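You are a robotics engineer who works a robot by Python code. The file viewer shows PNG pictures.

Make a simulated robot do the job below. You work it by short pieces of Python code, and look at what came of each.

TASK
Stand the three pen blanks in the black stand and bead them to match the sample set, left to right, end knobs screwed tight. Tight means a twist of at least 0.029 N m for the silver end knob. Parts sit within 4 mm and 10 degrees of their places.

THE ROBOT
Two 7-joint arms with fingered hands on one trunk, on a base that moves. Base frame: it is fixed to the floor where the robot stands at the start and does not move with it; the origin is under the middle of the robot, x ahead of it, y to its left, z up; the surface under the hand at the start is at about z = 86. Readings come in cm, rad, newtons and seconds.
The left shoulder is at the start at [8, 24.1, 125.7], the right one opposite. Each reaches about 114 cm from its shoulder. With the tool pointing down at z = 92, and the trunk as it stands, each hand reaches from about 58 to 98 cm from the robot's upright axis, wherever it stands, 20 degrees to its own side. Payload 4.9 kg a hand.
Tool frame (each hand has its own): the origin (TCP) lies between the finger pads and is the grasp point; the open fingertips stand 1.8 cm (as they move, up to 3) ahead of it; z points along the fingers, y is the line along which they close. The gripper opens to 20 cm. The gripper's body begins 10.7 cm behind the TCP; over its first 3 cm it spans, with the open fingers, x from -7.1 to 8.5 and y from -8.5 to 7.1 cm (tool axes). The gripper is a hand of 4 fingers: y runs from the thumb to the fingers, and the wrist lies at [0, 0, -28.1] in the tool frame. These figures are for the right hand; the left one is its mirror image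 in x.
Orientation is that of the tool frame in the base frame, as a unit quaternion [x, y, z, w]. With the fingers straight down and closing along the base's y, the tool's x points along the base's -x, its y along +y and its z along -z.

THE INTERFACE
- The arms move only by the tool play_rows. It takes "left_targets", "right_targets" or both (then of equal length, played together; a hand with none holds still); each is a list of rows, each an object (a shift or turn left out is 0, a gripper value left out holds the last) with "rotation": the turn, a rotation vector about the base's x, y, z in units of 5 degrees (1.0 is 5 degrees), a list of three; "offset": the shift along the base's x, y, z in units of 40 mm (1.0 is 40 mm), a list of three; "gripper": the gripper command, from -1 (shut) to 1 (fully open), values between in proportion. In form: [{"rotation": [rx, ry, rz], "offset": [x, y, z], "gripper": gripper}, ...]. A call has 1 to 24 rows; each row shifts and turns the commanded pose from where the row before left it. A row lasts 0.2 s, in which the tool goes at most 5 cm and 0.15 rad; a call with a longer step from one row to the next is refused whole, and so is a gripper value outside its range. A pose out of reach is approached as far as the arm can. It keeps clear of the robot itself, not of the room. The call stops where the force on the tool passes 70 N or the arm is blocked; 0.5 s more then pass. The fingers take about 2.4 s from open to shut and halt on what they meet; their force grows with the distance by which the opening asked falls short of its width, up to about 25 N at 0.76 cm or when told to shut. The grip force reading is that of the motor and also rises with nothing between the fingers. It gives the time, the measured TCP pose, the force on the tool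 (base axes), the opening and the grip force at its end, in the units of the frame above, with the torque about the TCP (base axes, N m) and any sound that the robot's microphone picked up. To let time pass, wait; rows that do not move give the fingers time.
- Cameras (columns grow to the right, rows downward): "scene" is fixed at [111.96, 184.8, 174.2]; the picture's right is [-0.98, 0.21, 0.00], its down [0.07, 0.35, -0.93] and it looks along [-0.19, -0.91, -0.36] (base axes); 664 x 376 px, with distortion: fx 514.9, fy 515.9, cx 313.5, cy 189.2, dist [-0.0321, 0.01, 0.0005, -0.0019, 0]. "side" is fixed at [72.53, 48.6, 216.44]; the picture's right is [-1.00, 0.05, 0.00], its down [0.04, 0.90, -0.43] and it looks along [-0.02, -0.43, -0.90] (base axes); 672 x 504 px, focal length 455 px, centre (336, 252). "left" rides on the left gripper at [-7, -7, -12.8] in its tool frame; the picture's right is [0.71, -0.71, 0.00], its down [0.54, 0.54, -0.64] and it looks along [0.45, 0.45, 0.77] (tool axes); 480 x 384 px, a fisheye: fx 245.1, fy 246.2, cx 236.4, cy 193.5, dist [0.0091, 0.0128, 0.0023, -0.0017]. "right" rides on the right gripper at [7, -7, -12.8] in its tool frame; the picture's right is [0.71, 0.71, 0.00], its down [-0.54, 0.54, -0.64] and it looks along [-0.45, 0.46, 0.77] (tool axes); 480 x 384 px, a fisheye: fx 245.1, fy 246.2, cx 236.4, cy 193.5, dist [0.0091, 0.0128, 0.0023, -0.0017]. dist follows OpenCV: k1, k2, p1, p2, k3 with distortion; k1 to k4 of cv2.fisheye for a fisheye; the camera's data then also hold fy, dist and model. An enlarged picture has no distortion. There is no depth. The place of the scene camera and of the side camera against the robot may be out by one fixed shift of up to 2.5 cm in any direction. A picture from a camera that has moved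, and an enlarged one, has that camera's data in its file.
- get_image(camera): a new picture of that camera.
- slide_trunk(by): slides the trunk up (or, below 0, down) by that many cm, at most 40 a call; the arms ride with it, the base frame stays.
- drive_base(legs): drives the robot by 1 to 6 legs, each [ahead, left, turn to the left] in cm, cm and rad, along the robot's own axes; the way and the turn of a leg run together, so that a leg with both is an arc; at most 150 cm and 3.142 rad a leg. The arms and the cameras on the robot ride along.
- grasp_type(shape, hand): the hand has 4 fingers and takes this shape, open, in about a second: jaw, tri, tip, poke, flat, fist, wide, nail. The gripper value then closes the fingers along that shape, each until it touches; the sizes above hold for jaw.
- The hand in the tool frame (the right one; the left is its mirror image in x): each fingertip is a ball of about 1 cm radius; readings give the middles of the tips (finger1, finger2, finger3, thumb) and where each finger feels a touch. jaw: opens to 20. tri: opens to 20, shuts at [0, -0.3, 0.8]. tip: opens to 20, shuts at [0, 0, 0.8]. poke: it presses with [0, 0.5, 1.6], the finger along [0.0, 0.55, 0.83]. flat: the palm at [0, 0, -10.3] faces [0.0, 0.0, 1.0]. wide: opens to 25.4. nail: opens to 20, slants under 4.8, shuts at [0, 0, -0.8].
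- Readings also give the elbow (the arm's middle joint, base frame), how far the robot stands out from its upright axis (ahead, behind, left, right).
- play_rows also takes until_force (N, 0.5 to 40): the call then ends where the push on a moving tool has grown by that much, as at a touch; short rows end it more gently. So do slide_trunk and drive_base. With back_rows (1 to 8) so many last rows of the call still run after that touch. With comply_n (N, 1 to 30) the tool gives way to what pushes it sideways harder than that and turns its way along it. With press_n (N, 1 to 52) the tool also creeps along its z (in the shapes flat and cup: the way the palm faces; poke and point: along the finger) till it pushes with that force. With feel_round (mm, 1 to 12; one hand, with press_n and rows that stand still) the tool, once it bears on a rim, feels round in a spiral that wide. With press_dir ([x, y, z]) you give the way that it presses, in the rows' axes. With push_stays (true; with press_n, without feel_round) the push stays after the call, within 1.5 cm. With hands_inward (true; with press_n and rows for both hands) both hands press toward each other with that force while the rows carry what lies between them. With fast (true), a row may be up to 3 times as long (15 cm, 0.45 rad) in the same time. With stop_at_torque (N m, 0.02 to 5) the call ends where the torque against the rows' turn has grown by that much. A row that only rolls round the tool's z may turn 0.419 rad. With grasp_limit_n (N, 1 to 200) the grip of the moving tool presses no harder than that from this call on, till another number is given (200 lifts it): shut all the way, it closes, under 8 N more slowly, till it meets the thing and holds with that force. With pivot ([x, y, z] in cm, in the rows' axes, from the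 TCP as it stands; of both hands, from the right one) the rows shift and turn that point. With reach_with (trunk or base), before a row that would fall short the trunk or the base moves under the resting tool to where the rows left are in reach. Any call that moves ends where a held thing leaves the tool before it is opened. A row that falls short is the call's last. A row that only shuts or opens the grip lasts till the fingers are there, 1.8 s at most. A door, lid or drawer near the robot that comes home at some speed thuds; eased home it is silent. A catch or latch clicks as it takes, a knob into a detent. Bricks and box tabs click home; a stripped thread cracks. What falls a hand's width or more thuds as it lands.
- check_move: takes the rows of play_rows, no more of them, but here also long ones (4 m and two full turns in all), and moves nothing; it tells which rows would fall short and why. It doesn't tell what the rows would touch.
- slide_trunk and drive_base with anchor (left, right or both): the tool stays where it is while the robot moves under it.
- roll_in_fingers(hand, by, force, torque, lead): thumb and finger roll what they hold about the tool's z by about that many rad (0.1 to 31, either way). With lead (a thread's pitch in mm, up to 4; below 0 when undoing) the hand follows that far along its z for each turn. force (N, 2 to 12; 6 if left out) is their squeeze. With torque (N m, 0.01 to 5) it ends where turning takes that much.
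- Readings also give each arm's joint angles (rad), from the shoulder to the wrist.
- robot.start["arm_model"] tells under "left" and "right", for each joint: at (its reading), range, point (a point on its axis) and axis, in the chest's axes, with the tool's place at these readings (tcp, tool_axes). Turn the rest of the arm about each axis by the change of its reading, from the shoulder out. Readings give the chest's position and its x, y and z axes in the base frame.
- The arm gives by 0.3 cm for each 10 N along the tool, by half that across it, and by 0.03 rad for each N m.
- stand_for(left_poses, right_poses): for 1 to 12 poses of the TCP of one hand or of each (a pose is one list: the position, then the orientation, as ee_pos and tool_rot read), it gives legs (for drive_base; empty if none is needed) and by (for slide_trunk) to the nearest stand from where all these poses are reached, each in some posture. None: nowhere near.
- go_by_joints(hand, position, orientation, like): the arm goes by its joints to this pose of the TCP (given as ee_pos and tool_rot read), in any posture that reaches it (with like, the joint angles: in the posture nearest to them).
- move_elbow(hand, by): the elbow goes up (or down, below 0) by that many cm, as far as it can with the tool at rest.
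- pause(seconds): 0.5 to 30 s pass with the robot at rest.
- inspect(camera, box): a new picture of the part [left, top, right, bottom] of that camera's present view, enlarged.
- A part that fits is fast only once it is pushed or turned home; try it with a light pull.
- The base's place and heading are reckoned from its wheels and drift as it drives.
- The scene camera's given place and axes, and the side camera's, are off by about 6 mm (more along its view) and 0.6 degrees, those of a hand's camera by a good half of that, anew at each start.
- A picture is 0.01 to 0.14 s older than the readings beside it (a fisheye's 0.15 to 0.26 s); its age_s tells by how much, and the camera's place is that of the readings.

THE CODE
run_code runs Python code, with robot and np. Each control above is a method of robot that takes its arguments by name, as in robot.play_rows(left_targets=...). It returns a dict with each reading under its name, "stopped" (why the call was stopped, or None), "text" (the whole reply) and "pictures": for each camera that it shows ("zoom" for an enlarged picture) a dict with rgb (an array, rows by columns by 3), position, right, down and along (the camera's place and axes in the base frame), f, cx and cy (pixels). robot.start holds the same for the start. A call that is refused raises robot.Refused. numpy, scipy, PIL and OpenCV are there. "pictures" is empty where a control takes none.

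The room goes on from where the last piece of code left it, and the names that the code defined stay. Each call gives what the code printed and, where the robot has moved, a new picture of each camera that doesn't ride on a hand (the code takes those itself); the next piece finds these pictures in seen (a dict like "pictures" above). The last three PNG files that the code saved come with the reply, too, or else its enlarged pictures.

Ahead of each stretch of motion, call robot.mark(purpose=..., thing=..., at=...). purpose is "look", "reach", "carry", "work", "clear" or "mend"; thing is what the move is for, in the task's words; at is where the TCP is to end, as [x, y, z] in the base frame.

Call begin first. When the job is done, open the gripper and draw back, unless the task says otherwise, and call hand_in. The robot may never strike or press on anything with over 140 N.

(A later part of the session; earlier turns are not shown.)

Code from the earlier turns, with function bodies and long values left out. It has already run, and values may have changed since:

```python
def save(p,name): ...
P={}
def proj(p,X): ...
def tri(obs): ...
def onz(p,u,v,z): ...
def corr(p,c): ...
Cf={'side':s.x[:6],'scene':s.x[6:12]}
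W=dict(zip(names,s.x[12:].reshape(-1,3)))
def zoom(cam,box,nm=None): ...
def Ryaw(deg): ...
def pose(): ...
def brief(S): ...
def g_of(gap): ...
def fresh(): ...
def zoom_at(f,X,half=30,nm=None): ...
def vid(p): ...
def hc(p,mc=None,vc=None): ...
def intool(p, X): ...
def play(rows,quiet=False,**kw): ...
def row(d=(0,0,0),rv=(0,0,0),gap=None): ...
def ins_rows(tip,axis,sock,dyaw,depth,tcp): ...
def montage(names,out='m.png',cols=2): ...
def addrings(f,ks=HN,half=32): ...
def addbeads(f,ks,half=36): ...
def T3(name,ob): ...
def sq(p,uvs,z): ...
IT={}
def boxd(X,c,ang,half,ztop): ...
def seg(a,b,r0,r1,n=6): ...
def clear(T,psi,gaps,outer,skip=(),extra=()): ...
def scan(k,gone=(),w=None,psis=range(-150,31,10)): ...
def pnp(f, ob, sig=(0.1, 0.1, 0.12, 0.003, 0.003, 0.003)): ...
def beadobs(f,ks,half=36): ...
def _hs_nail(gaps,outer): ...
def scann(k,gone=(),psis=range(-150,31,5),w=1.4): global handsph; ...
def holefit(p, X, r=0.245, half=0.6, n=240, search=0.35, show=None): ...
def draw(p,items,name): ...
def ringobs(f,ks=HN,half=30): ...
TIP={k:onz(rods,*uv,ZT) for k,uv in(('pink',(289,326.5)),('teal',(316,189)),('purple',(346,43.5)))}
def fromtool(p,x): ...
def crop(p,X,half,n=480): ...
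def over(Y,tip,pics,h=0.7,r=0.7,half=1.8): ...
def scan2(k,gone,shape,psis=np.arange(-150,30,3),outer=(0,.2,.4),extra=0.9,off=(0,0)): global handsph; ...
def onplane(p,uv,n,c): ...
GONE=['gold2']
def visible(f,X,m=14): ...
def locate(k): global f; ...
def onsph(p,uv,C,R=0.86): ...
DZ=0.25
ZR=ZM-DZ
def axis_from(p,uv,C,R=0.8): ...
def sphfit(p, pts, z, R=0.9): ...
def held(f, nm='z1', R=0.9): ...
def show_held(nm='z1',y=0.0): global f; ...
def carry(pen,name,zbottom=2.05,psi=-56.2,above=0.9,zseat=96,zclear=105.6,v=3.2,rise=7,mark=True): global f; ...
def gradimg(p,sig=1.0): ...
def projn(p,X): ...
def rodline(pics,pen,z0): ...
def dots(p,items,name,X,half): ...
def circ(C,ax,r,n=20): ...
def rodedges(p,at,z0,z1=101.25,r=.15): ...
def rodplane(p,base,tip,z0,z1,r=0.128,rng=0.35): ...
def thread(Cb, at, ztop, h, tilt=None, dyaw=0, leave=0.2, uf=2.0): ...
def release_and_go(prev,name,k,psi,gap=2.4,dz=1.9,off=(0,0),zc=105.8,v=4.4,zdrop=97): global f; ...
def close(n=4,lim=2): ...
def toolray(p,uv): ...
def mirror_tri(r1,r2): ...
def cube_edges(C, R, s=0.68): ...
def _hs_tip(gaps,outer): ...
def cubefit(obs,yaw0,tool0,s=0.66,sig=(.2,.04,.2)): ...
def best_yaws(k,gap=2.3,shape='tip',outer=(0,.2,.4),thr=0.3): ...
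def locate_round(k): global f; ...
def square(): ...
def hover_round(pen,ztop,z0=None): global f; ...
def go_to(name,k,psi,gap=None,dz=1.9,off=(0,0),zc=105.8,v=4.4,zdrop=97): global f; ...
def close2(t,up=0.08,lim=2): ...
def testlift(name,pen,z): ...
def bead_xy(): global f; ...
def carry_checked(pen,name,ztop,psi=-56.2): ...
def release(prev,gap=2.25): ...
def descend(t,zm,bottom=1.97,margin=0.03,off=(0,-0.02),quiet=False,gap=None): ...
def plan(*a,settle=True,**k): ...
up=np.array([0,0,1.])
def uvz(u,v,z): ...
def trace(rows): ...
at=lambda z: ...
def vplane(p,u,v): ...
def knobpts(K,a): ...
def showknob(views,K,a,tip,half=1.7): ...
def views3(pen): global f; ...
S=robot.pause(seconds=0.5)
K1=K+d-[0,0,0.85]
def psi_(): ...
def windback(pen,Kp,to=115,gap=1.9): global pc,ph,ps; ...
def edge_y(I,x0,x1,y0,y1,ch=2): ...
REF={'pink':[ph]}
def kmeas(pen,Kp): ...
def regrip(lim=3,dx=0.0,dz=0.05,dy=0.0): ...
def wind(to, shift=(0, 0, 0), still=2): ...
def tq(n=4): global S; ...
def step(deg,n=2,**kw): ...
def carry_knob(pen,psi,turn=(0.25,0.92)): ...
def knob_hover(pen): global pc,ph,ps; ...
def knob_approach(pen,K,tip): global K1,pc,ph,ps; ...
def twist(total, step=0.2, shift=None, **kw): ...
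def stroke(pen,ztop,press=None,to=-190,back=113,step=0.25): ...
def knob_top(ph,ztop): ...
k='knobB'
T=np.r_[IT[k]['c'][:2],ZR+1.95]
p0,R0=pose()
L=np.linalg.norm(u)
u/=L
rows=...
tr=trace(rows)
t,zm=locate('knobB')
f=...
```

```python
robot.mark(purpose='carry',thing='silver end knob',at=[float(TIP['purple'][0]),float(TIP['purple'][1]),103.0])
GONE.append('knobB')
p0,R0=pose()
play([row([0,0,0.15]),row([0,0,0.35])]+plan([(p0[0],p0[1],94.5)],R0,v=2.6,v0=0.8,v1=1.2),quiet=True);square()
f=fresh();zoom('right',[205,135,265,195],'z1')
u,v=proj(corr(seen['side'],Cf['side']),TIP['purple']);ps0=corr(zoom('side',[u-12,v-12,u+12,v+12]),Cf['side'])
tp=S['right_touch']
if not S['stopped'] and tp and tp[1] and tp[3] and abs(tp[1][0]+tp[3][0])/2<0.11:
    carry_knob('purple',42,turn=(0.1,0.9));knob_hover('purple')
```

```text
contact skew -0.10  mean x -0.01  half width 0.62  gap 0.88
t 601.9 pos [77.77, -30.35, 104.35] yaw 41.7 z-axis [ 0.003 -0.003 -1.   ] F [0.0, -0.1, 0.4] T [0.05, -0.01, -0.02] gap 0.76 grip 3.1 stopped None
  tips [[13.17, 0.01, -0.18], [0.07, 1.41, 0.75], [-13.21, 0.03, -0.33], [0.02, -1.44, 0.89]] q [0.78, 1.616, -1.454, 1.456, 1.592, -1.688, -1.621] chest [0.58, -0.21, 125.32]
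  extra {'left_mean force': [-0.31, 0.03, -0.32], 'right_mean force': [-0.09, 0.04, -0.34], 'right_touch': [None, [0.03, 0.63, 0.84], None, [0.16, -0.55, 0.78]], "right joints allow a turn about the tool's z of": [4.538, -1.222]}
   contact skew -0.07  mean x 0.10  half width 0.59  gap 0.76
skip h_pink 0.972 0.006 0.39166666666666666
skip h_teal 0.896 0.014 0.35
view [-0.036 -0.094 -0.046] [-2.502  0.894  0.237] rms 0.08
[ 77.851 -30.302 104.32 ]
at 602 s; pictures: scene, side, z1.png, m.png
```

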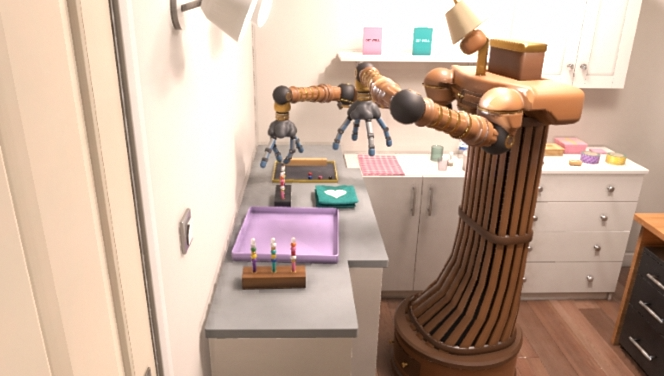

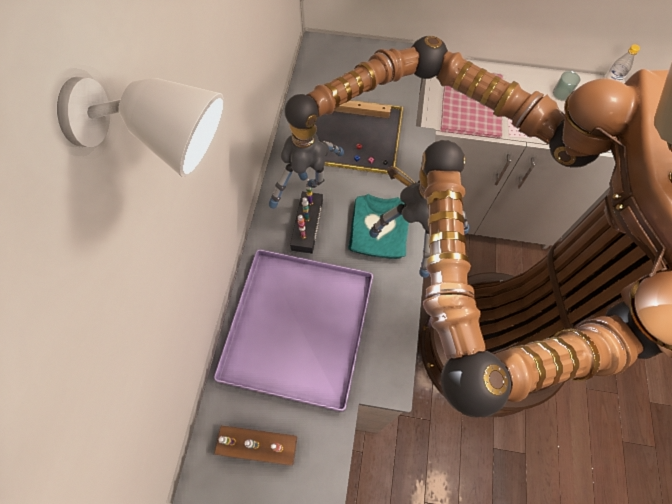

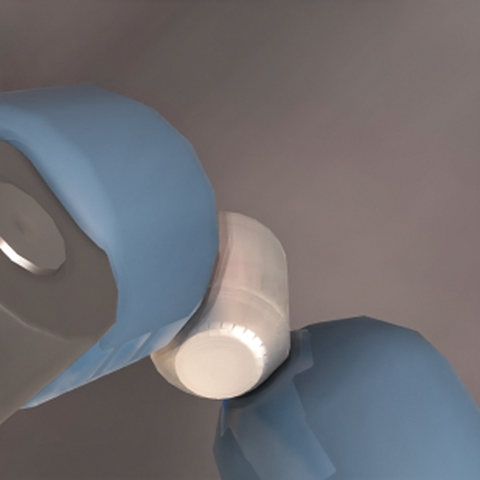

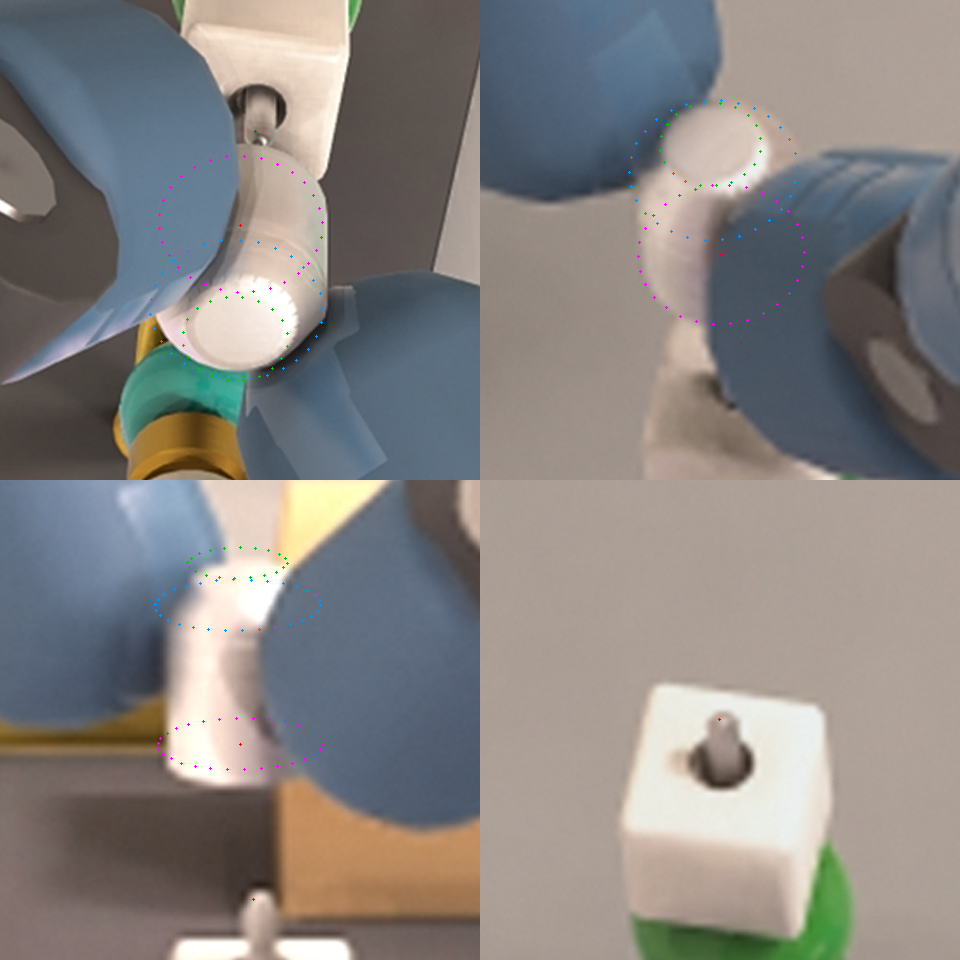

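```python
K,e=tri([(P['k0'],240,325),(P['k1'],235,148),(P['k2'],246,98)]);print('top',K,np.round(e,3),intool(f,K))
tip,e=tri([(P['k0'],262,141),(P['o3'],243,239),(P['k2'],259,415)]);print('tip',tip,np.round(e,3))
knob_approach('purple',K,tip)
```

```text
top [ 77.807 -30.341 104.192] [0.01  0.022 0.029] [ 0.098 -0.059  0.329]
tip [ 77.72  -30.31  101.564] [0.015 0.018 0.011]
t 603.2 pos [77.75, -30.37, 103.58] yaw 41.7 z-axis [ 0.004 -0.005 -1.   ] F [0.2, -0.5, 0.2] T [0.0, 0.0, 0.0] gap 0.76 grip 3.0 stopped None
  tips [[13.17, 0.01, -0.18], [0.02, 1.48, 0.84], [-13.21, 0.03, -0.33], [0.02, -1.44, 0.89]] q [0.782, 1.606, -1.459, 1.461, 1.583, -1.681, -1.618] chest [0.58, -0.22, 125.32]
  extra {'left_mean force': [0.01, -0.06, -0.14], 'right_mean force': [-0.01, -0.24, -0.31], 'right_touch': [None, [-0.07, 0.57, 0.75], None, [0.11, -0.62, 0.81]], "right joints allow a turn about the tool's z of": [4.712, -1.222]}
skip h_pink 0.947 0.016 0.43333333333333335
skip h_teal 0.92 0.047 0.8083333333333333
view [-0.032 -0.012 -0.008] [-0.312  0.736  0.257] rms 0.03
at 603 s; pictures: scene, side, m.png
```

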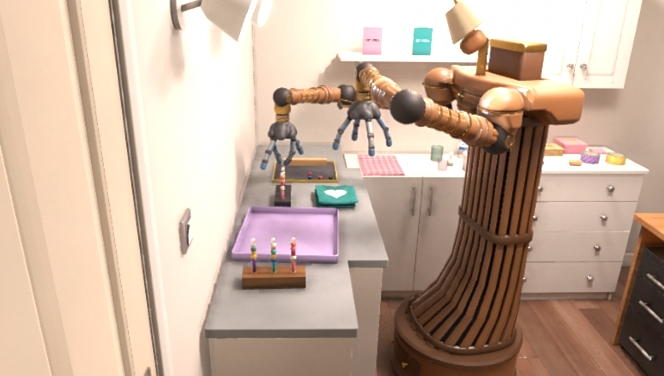

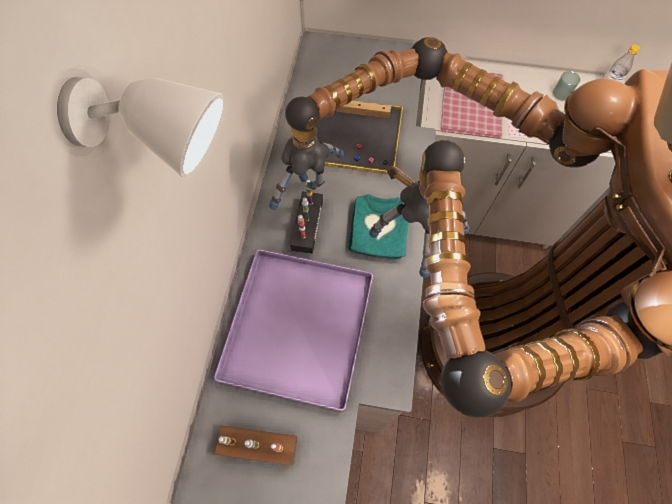

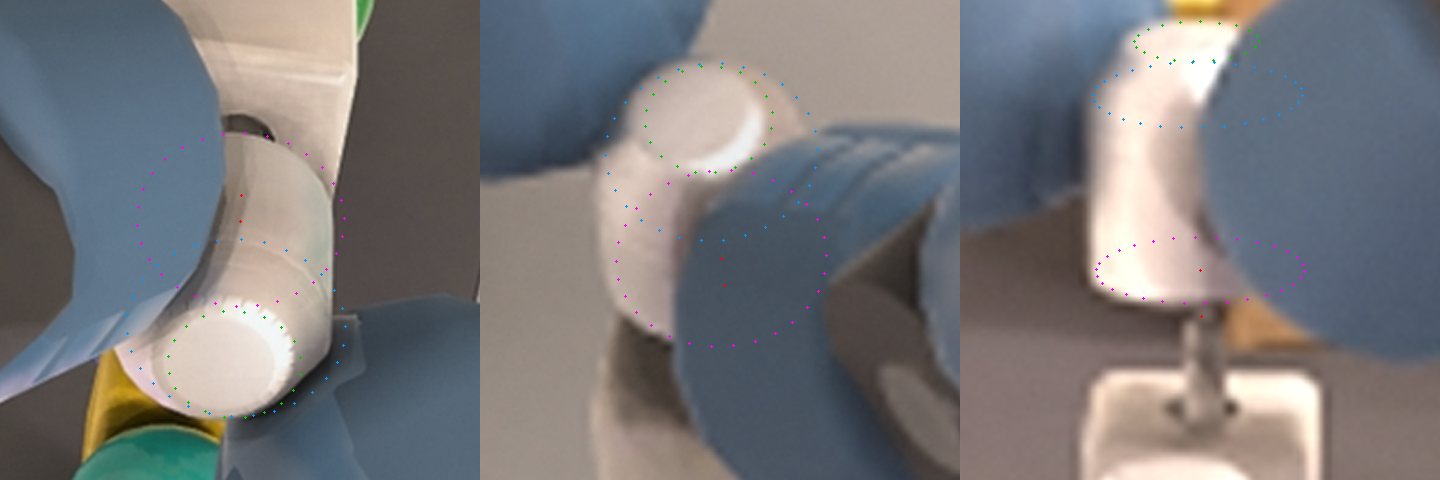

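```python
z0=S['right_ee_pos'][2]
play([row([-0.07,0,-0.1]),row([0,0,-0.12])]+[row([0,0,-0.1])]*6,until_force=1.5);square();dn=z0-S['right_ee_pos'][2];print('down',dn,S['right_touch'])
ph,ps,pc=views3('purple');K2=np.r_[K1[:2],102.7]
showknob([ph,ps,pc],K2,up,tip,half=1.5)
```

```text
t 605.6 pos [77.76, -30.47, 102.77] yaw 41.7 z-axis [ 0.004 -0.005 -1.   ] F [-0.3, 1.0, 1.9] T [-0.03, -0.04, -0.02] gap 0.8 grip 2.9 stopped stopped in row 8 (right hand): the force on the tool changed by as much as was asked; the commanded pose now lies on the row's line, as far along as the tool got
  tips [[13.17, 0.01, -0.18], [0.02, 1.48, 0.84], [-13.21, 0.03, -0.33], [0.02, -1.41, 0.86]] q [0.784, 1.593, -1.464, 1.466, 1.573, -1.676, -1.616] chest [0.57, -0.21, 125.32]
  extra {'right_touch': [None, [-0.1, 0.56, 0.74], None, [0.13, -0.58, 0.79]], "right joints allow a turn about the tool's z of": [4.538, -1.222], 'stopped in row 8 (right hand)': "the force on the tool changed by as much as was asked; the commanded pose now lies on the row's line, as far along as the tool got"}
   contact skew -0.12  mean x 0.01  half width 0.57  gap 0.80
down 0.8100000000000023 [None, [-0.1, 0.56, 0.74], None, [0.13, -0.58, 0.79]]
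skip h_pink 0.884 0.02 0.4583333333333333
skip h_teal 0.909 0.043 0.7333333333333333
view [0.055 0.076 0.042] [ 1.921 -1.231 -0.386] rms 0.07
at 606 s; pictures: scene, side, m.png
```

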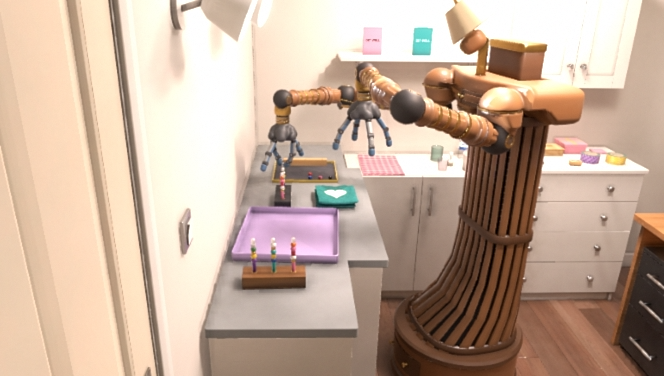

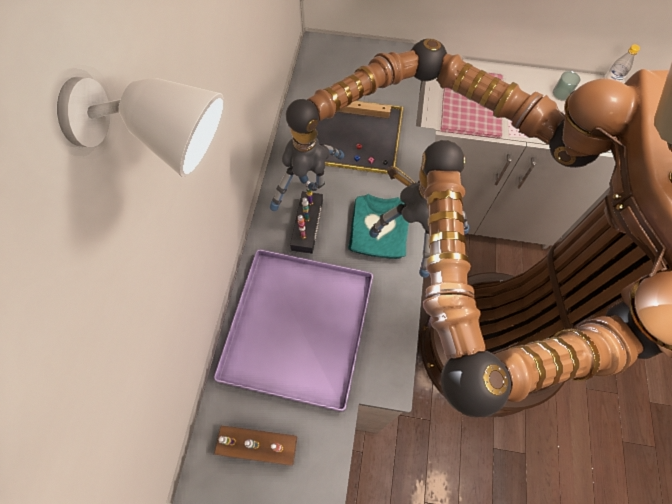

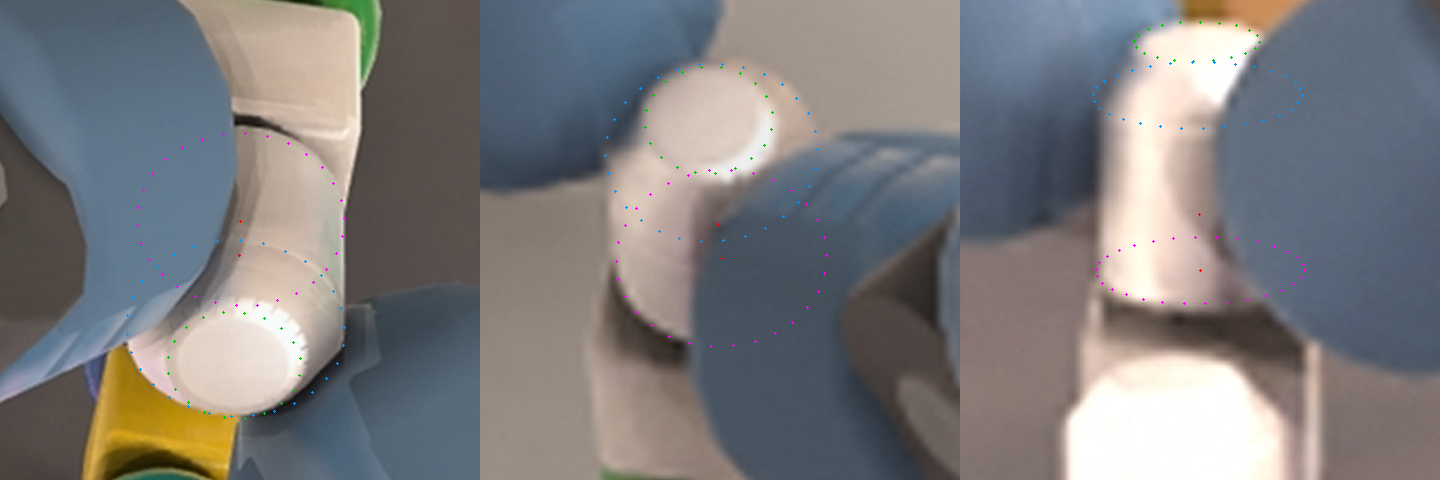

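```python
p0,R0=pose()
robot.mark(purpose='work',thing='silver end knob',at=[77.7,-30.6,float(p0[2]-0.2)])
twist(np.radians(psi_()+84),0.22,shift=[-0.02,-0.2,0],stop_at_torque=0.025)
play([row(gap=2.0),row()])
ph,ps,pc=views3('purple');K2=np.array([77.7,-30.55,102.68])
showknob([ph,ps,pc],K2,up,tip,half=1.8)
```

```text
t 608.5 psi 41.7 -> -83.7 pos [77.69, -30.61, 102.64] z-axis [-0.006  0.003 -1.   ] F [-0.5, -0.2, -0.2] T [-0.01, -0.03, 0.02] gap 0.72 grip 3.1 
  touch [None, [-0.03, 0.55, 0.96], None, [0.12, -0.6, 0.76]] 
  stopped: None []
t 610.2 pos [77.67, -30.61, 102.67] yaw -84.2 z-axis [-0.004  0.001 -1.   ] F [-0.4, -0.1, -0.3] T [-0.03, 0.0, -0.01] gap 2.03 grip 0.2 stopped None
  tips [[14.02, -0.05, -0.83], [-0.03, 2.0, 0.82], [-14.05, -0.01, -0.81], [-0.06, -1.95, 0.9]] q [0.787, 1.59, -1.463, 1.457, 1.581, -1.681, 0.569] chest [0.59, -0.22, 125.35]
  extra {'left_mean force': [0.0, -0.1, 0.06], 'right_mean force': [-0.03, 0.01, -0.27], "right joints allow a turn about the tool's z of": [2.443, -3.491]}
view [ 0.031  0.068 -0.123] [ 0.963 -0.008  3.265] rms 0.31
at 610 s; pictures: scene, side, m.png
```

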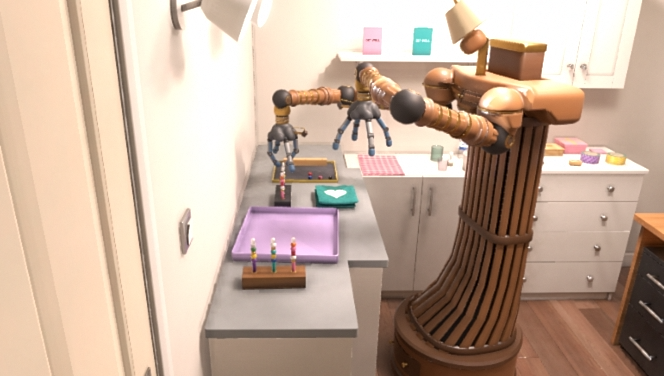

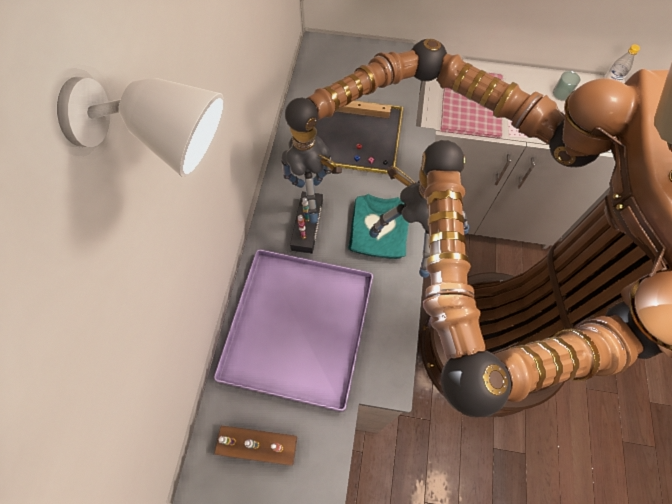

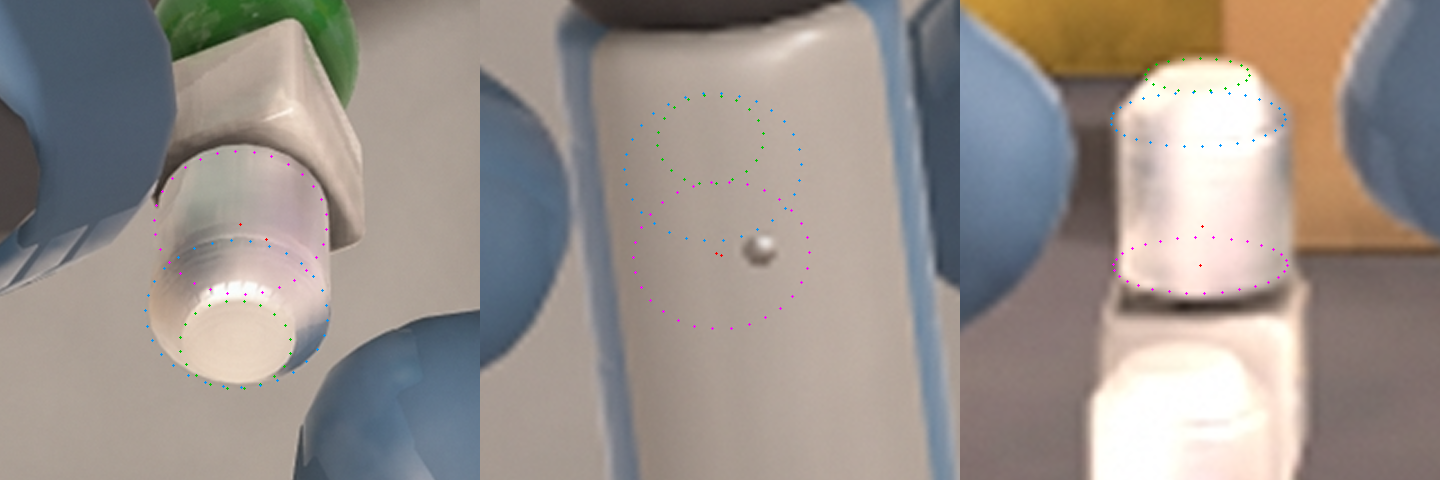

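```python
p0,R0=pose();robot.mark(purpose='clear',thing='silver end knob',at=[float(p0[0]),float(p0[1]),106.5])
play(plan([(p0[0],p0[1],106.5)],Ryaw(-78),v=2.4,turn=(0.3,1),v0=0.8,v1=1.0,settle=False),quiet=True)
robot.mark(purpose='reach',thing='silver end knob',at=[77.7,-30.6,102.8])
S=robot.grasp_type(shape='jaw',hand='right');brief(S)
tot=np.radians(108-psi_());n=12
rows=[row(rv=[0,0,tot/n]) for i in range(n)];rows[0]['gripper']=g_of(2.4)
play(rows+[row(),row()])
ph,ps,pc=views3('purple');showknob([ph,ps,pc],K2,up,tip,half=2.6)
print(intool(f,K2));save(f,'f.png')
```

```text
t 612.2 pos [77.64, -30.58, 106.63] yaw -77.7 z-axis [ 0.001 -0.006 -1.   ] F [0.3, 0.0, -0.3] T [-0.01, -0.03, 0.01] gap 18.9 grip 0.1 stopped None
  tips [[10.97, 0.02, 0.81], [-0.04, 10.68, 0.83], [-10.99, 0.0, 0.86], [0.04, -10.82, 0.86]] q [0.782, 1.628, -1.419, 1.45, 1.602, -1.728, 0.461] chest [0.59, -0.22, 125.35]
t 615.6 pos [77.61, -30.55, 106.52] yaw -252.0 z-axis [-0.006  0.002 -1.   ] F [0.6, 0.7, 0.0] T [-0.03, -0.01, 0.05] gap 2.79 grip 3.3 stopped None
  tips [[1.92, 0.03, 0.54], [-0.06, 1.92, 0.62], [-1.96, 0.0, 0.63], [-0.03, -2.09, 0.54]] q [0.777, 1.614, -1.398, 1.443, 1.593, -1.745, -2.784] chest [0.57, -0.13, 125.13]
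  extra {'left_mean force': [0.23, 0.04, -0.14], 'right_mean force': [-0.09, 0.33, 0.05], "right joints allow a turn about the tool's z of": [5.76, -0.175]}
view [ 0.066  0.023 -0.057] [ 1.158 -2.158  3.024] rms 0.3
[ 0.165 -0.208  3.776]
at 616 s; pictures: scene, side, m.png, f.png
```

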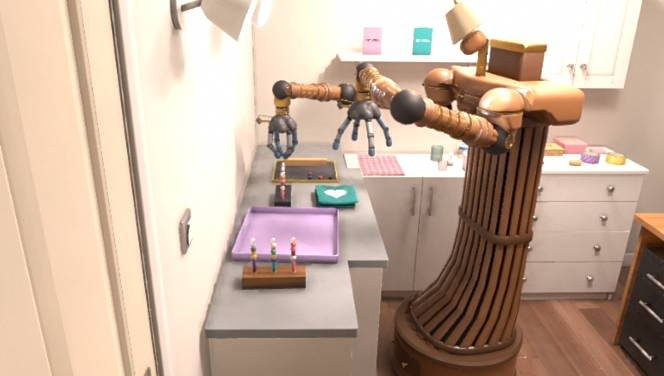

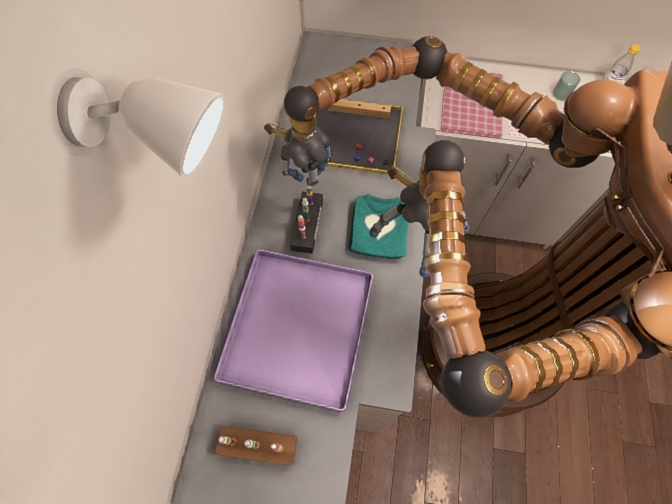

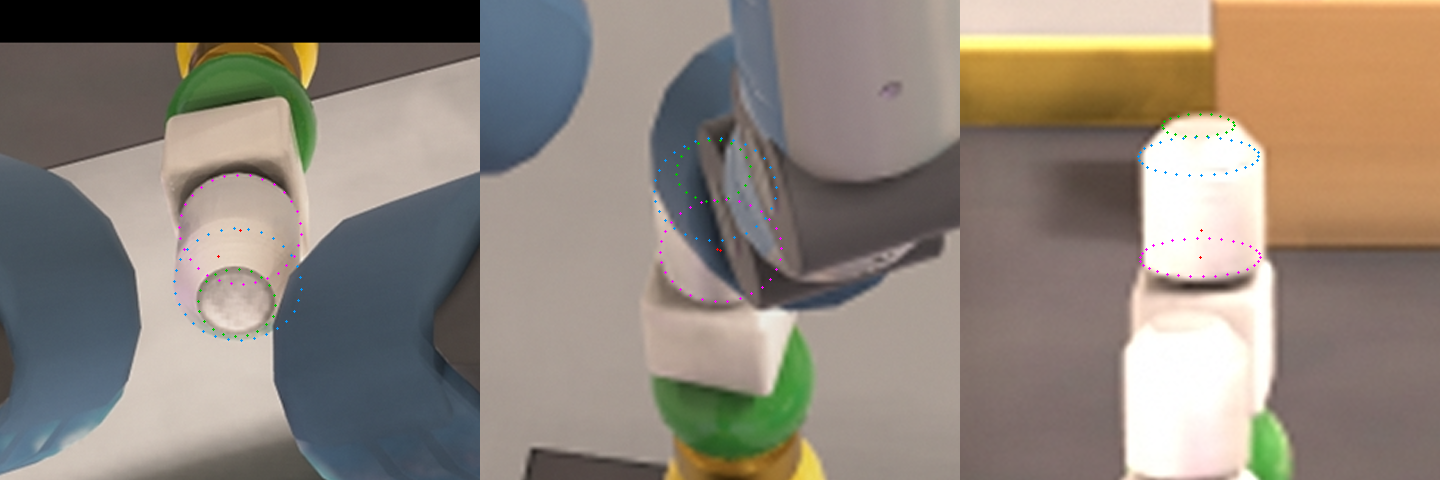

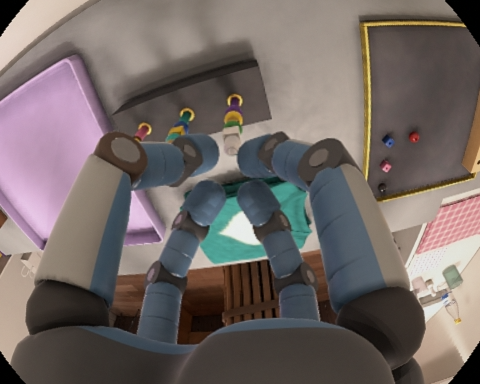

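```python
k0=P['k0']
A,B=onz(k0,167,120,99.65),onz(k0,290,97,99.65);print('cube edge',np.degrees(np.arctan2(*(B-A)[1::-1])),np.linalg.norm(B-A))
K=onz(k0,237,304,102.68);t=intool(f,K);print(K,t)
p0,R0=pose();d=R0.apply([t[0]-0.04,t[1]+0.065,0]);d[2]=0;L=t[2]-0.25
play([row(d+[0,0,-0.3],(Ryaw(108)*R0.inv()).as_rotvec(),gap=3.0),row([0,0,-0.5])],quiet=True)
print(S['right_fingertips'],S['right_grasp_force'])
L-=0.8
play([row([0,0,-(L-0.35)/5])]*5+[row([0,0,-0.22]),row([0,0,-0.13]),row(),row()],until_force=2)
ph,ps,pc=views3('purple');showknob([ph,ps,pc],K,up,tip,half=2.2)
print(intool(f,K))
```

```text
cube edge -105.18710155222078 1.3955385038085157
[ 77.695 -30.546 102.68 ] [ 0.159 -0.204  3.776]
[[2.34, 0.08, 0.79], [0.01, 2.38, 0.85], [-2.41, 0.02, 0.82], [0.01, -2.55, 0.81]] 0.0
t 618.5 pos [77.82, -30.6, 102.9] yaw -252.0 z-axis [ 0.004  0.002 -1.   ] F [0.1, -0.1, -0.2] T [-0.02, 0.0, -0.02] gap 2.97 grip 0.0 stopped None
  tips [[2.51, 0.01, 0.8], [0.01, 2.38, 0.85], [-2.41, 0.02, 0.82], [0.01, -2.55, 0.81]] q [0.785, 1.569, -1.433, 1.459, 1.55, -1.7, -2.784] chest [0.64, -0.16, 125.47]
  extra {'left_mean force': [0.28, 0.49, 0.02], 'right_mean force': [0.3, 0.07, 0.61], "right joints allow a turn about the tool's z of": [5.76, -0.175]}
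skip h_pink 0.936 0.004 0.31666666666666665
view [ 0.008  0.045 -0.099] [ 0.749 -0.682  1.323] rms 0.36
[-0.018 -0.037  0.32 ]
at 618 s; pictures: scene, side, m.png
```

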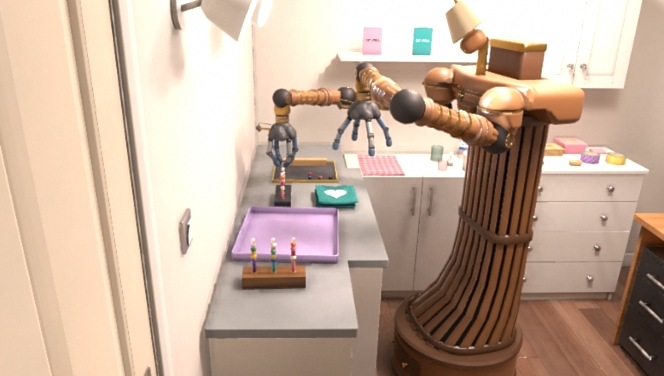

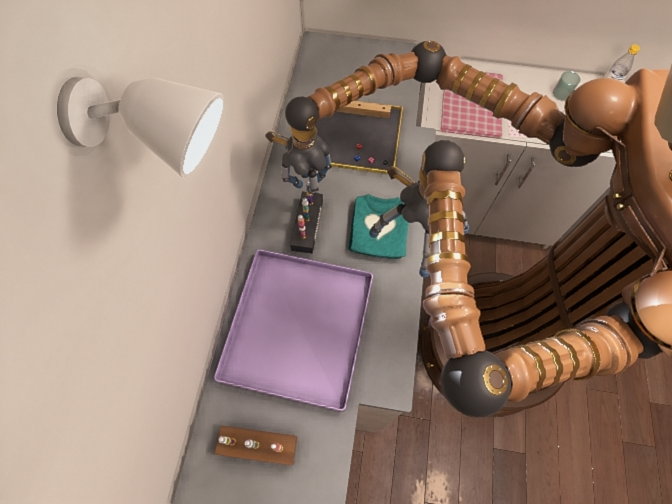

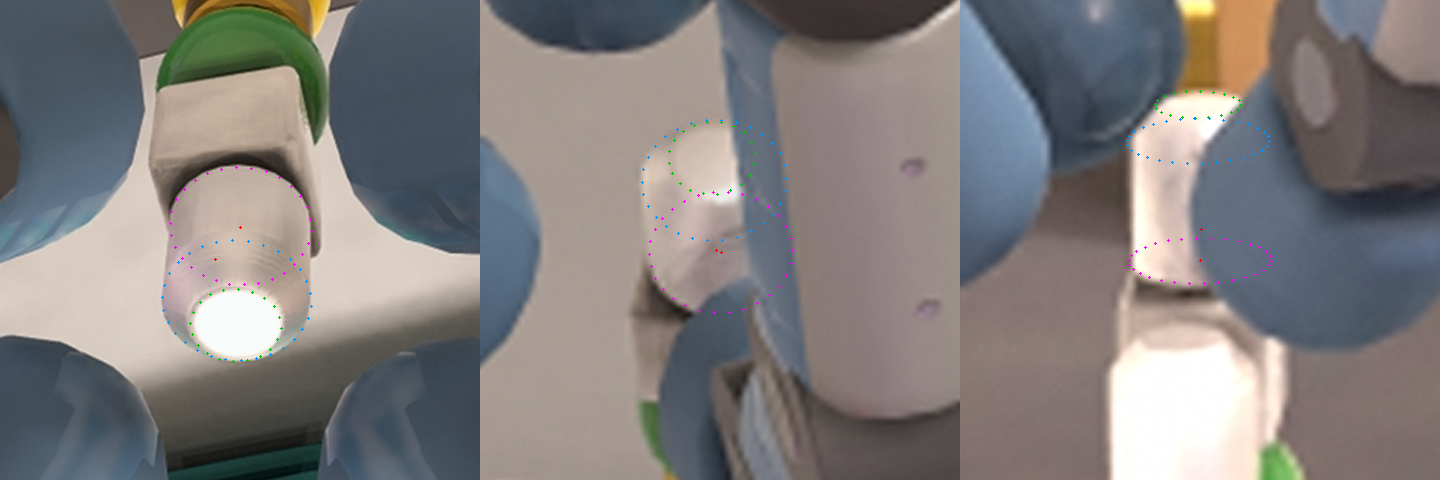

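```python
robot.mark(purpose='work',thing='silver end knob',at=[77.75,-30.6,102.6])
play([dict(row([0,0,-0.1]),gripper=-1)]+[dict(row([0,0,0.001]),gripper=-1)]*4,grasp_limit_n=4)
ph,ps,pc=views3('purple');showknob([ph,ps,pc],K,up,tip,half=2.2)
```

```text
t 620.4 pos [77.77, -30.57, 102.9] yaw -252.0 z-axis [ 0.004  0.002 -1.   ] F [0.5, 0.5, -0.4] T [0.0, -0.02, 0.0] gap 0.68 grip 4.3 stopped None
  tips [[1.35, 0.0, 0.9], [0.02, 1.52, 0.82], [-1.46, -0.04, 0.82], [-0.06, -1.37, 0.78]] q [0.785, 1.567, -1.433, 1.461, 1.548, -1.7, -2.782] chest [0.64, -0.15, 125.47]
  extra {'left_mean force': [0.09, 0.25, -0.33], 'right_mean force': [0.2, -0.04, -0.16], 'right_touch': [[0.52, 0.04, 0.85], [0.04, 0.55, 0.83], [-0.69, 0.07, 0.85], [0.08, -0.62, 0.79]], "right joints allow a turn about the tool's z of": [5.76, -0.175]}
view [ 0.138  0.004 -0.068] [ 0.91  -3.607  3.164] rms 0.32
at 620 s; pictures: scene, side, m.png
```

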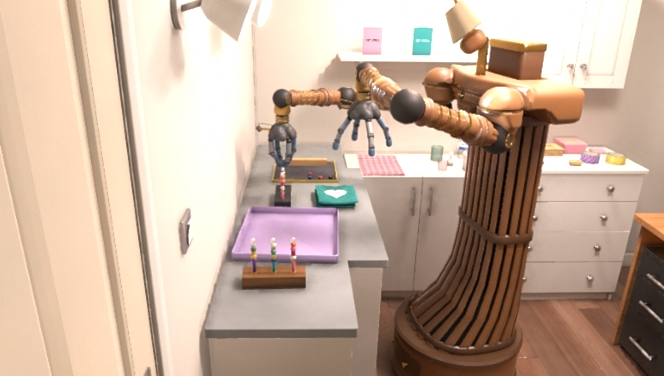

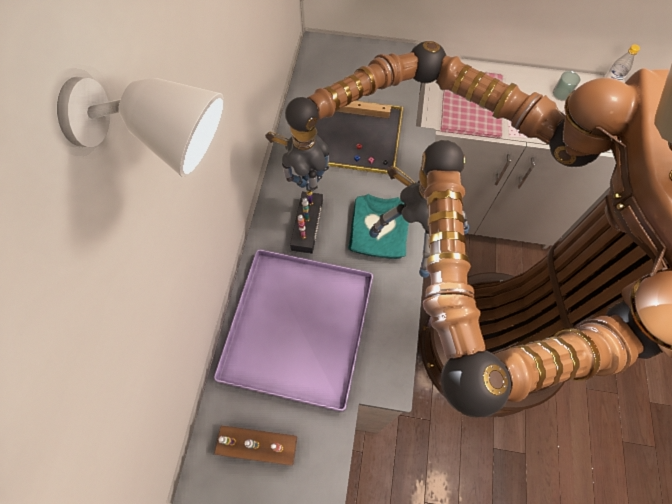

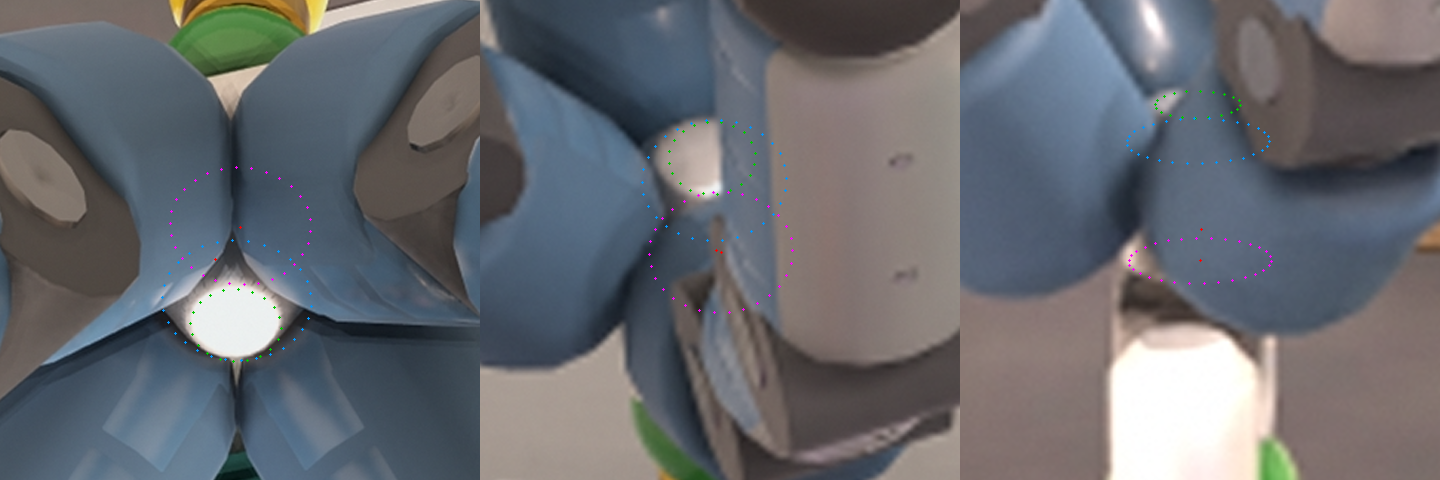

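```python
def jviews(pen,ztop):
    global ph,ps,pc
    ph,ps,pc=views3(pen);REF.setdefault(pen+'J',[]).append(ph);Kp=np.r_[W['h_'+pen][:2],ztop]
    n=REF[pen+'J'][-3:]
    for i,p in enumerate(n):P['r%d'%i]=crop(p,Kp-[0,0,1.9],1.9)
    montage(['r%d'%i for i in range(len(n))],cols=3)
    return knob_top(ph,ztop)
def jback(pen,ztop,to=108,gap=2.6):
    play([row(gap=gap)],quiet=True)
    twist(-np.radians(to-psi_()),0.40)
    play([row(),row()],quiet=True);print(S['right_fingertips'],S['right_grasp_force'])
    return jviews(pen,ztop)
twist(np.radians(psi_()+190),0.25,press_n=1.0,stop_at_torque=0.025)
if not S['stopped']:r=jback('purple',102.63)
```

```text
t 625.1 psi 108.0 -> -190.2 pos [77.9, -30.66, 102.64] z-axis [ 0.005  0.006 -1.   ] F [0.8, -0.2, 1.5] T [0.01, 0.02, 0.0] gap 0.87 grip 4.1 
  touch [[0.66, 0.01, 0.78], [0.02, 0.69, 0.85], [-0.63, -0.01, 0.79], [-0.07, -0.55, 0.84]] 
  stopped: None []
t 629.7 psi -190.1 -> 108.3 pos [77.9, -30.68, 102.63] z-axis [ 0.001  0.002 -1.   ] F [-0.4, 0.4, -0.5] T [0.01, -0.02, 0.02] gap 2.57 grip 0.0 
  touch None 
  stopped: None []
[[2.23, -0.05, 0.74], [0.02, 2.22, 0.76], [-2.22, 0.01, 0.9], [0.0, -2.27, 0.81]] 0.1
skip h_pink 0.936 0.004 0.325
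view [ 0.088  0.085 -0.037] [ 3.124 -2.369  2.618] rms 0.58
knob top [ 77.747 -30.647 102.63 ] tool [ 0.151 -0.069  0.014] r 0.33 [250. 221.]
at 630 s; pictures: scene, side, m.png
```

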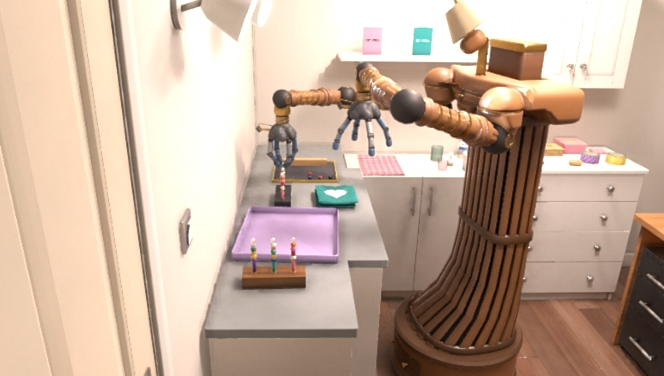

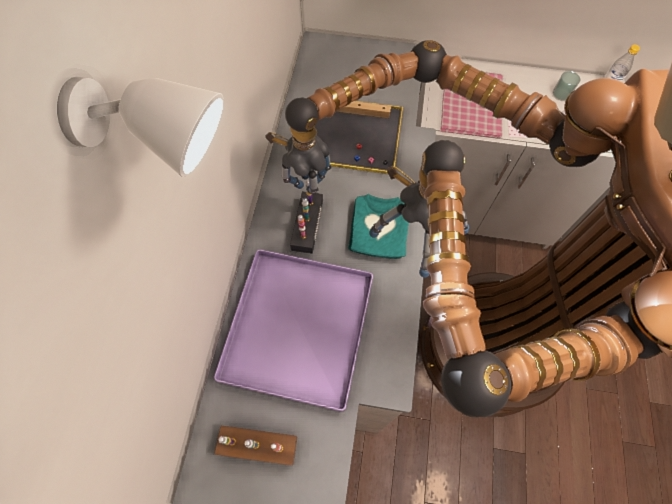

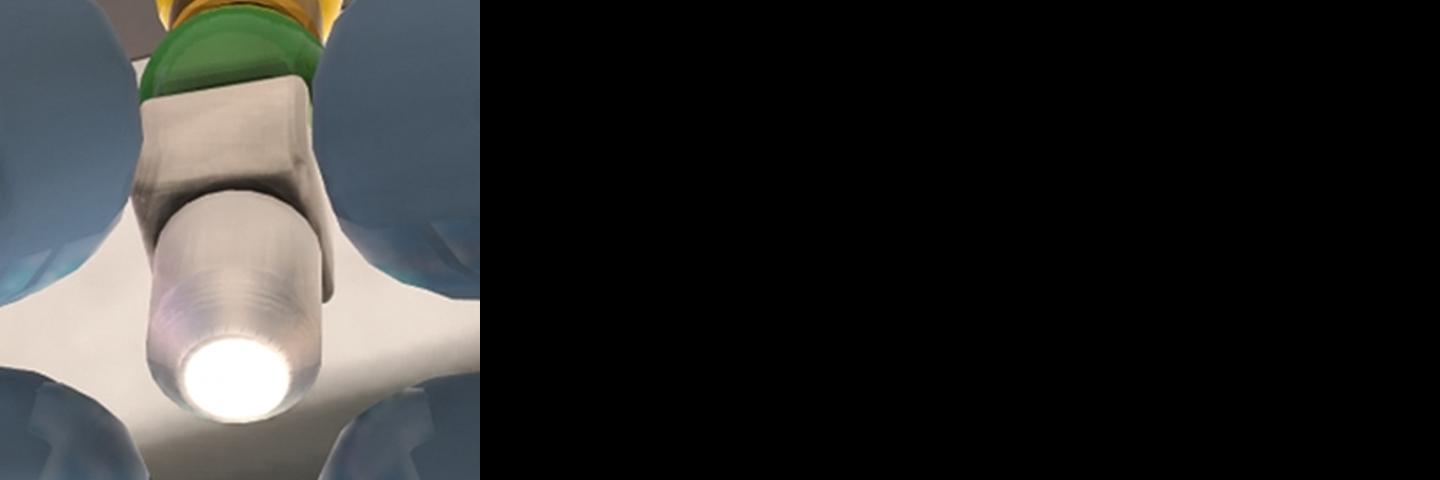

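```python
def jgrip(pen,r,lim=4,zt=0.22):
    K,t=r;p0,R0=pose()
    d=R0.apply([0.6*(t[0]-0.04),0.6*(t[1]+0.065),0])+0.4*np.r_[(W['h_'+pen]-fromtool(f,[0.04,-0.065,0]))[:2],0];d[2]=np.clip(zt-t[2],-0.25,0.3)
    play([dict(row(d),gripper=-1)]+[dict(row([0,0,0.001]),gripper=-1)]*3,grasp_limit_n=lim,quiet=True)
    tp=S.get('right_touch');print('grip',S['right_grasp_force'],S['right_ee_pos'],S['right_contact_force'],tp)
    return bool(tp and all(tp))
for zt_ in(102.59,102.55):
    if r is None or not jgrip('purple',r):print('check grip');break
    twist(np.radians(psi_()+190),0.27,stop_at_torque=0.025)
    if S['stopped']:break
    r=jback('purple',zt_)
```

```text
grip 3.6 [77.8, -30.72, 102.88] [-0.2, 0.0, 0.3] [[0.63, 0.13, 0.81], [-0.16, 0.6, 0.8], [-0.71, -0.26, 0.81], [0.04, -0.59, 0.78]]
t 635.9 psi 108.0 -> -190.1 pos [77.82, -30.75, 102.89] z-axis [ 0.003  0.008 -1.   ] F [-0.5, -0.3, -0.6] T [0.05, -0.02, 0.02] gap 0.91 grip 3.9 
  touch [[0.64, 0.15, 0.86], [-0.1, 0.6, 0.9], [-0.53, -0.09, 0.91], [0.11, -0.61, 0.85]] 
  stopped: None []
t 640.3 psi -189.8 -> 107.8 pos [77.8, -30.7, 102.91] z-axis [ 0.002  0.003 -1.   ] F [-0.6, 0.1, 0.5] T [-0.05, -0.04, 0.0] gap 2.68 grip 0.0 
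  touch None 
  stopped: None []
[[2.31, -0.05, 0.85], [0.0, 2.25, 0.82], [-2.17, 0.0, 0.88], [-0.03, -2.28, 0.88]] 0.1
skip h_pink 0.991 0.003 0.3333333333333333
view [ 0.029  0.031 -0.156] [ 0.299 -1.385  1.718] rms 0.45
knob top [ 77.822 -30.709 102.59 ] tool [ 0.128 -0.075  0.312] r 0.32 [248. 190.]
grip 4.0 [77.94, -30.72, 102.71] [0.2, 0.8, 0.0] [[0.55, -0.07, 0.73], [0.09, 0.57, 0.78], [-0.6, 0.05, 0.78], [-0.09, -0.71, 0.79]]
t 647.1 psi 107.5 -> -189.6 pos [77.93, -30.68, 102.84] z-axis [ 0.003  0.008 -1.   ] F [-0.4, 0.0, 0.9] T [0.03, 0.0, -0.01] gap 1.01 grip 3.8 
  touch [[0.6, -0.07, 0.79], [0.18, 0.49, 0.78], [-0.56, 0.05, 0.75], [-0.02, -0.7, 0.8]] 
  stopped: None []
t 652.0 psi -189.4 -> 108.1 pos [77.83, -30.82, 102.85] z-axis [ 0.  0. -1.] F [1.2, -0.7, 0.5] T [0.02, 0.01, -0.02] gap 2.44 grip 0.1 
  touch None 
  stopped: None []
[[2.34, -0.03, 0.87], [0.02, 2.32, 0.83], [-2.13, 0.02, 0.8], [0.01, -2.3, 0.78]] 0.0
skip h_pink 0.986 0.006 0.36666666666666664
view [ 0.026  0.036 -0.117] [ 0.763 -1.242  2.133] rms 0.45
knob top [ 77.909 -30.561 102.55 ] tool [-0.037 -0.224  0.301] r 0.32 [207. 192.]
at 653 s; pictures: scene, side, m.png
```

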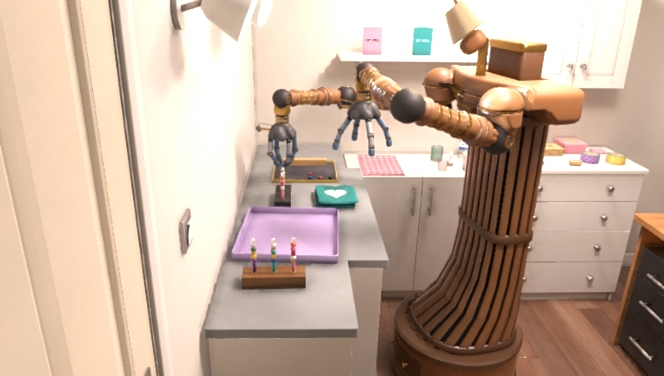

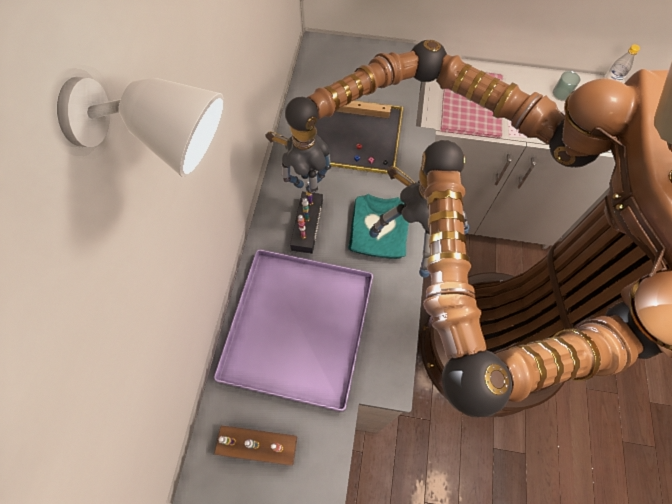

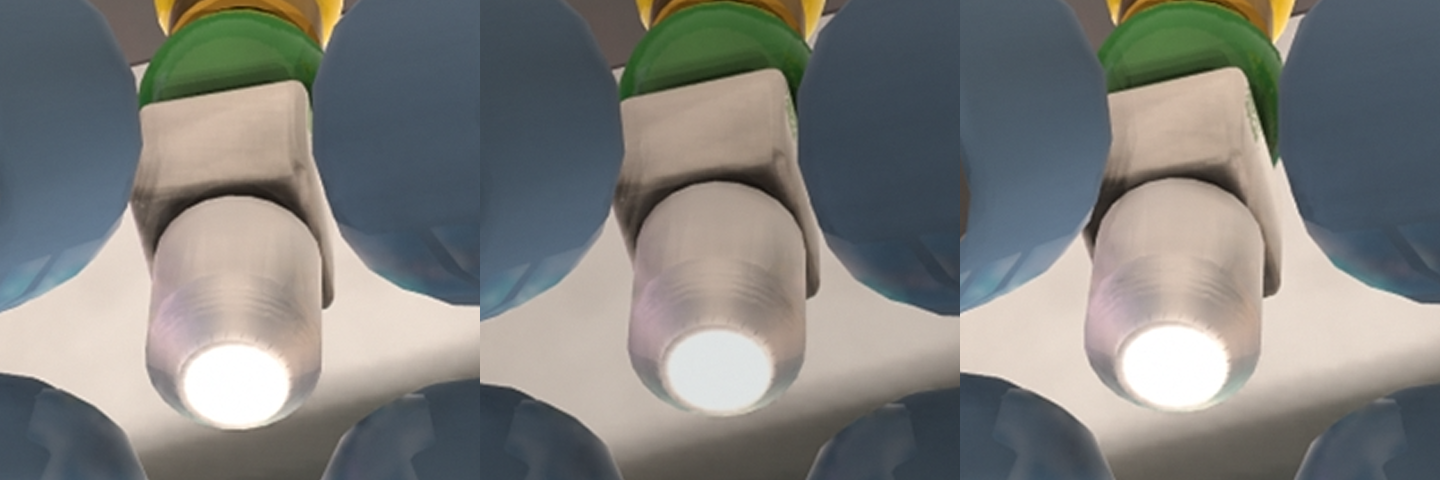

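```python
r2=P['r2'];A,B=onz(r2,148,95,99.65),onz(r2,278,67,99.65);print('white cube',np.degrees(np.arctan2(*(B-A)[1::-1]))+90)
names=[]
for nm,X in(('rc',np.r_[80.15,-18.42,97.1]),('yc',np.r_[78.86,-24.5,96.35]),('wc',np.r_[77.85,-30.56,100.3])):
    p=hc(zoom_at(f,X,20));P[nm]=crop(p,X,1.5);names.append(nm)
for nm,X in(('rs',np.r_[80.15,-18.42,97.1]),('ys',np.r_[78.86,-24.5,96.35])):
    u,v=proj(corr(seen['side'],Cf['side']),X);p=corr(zoom('side',[u-12,v-12,u+12,v+12]),Cf['side']);P[nm]=crop(p,X,1.8);names.append(nm)
montage(names,cols=3)
```

```text
white cube -12.884753404461108
at 653 s; pictures: m.png
```

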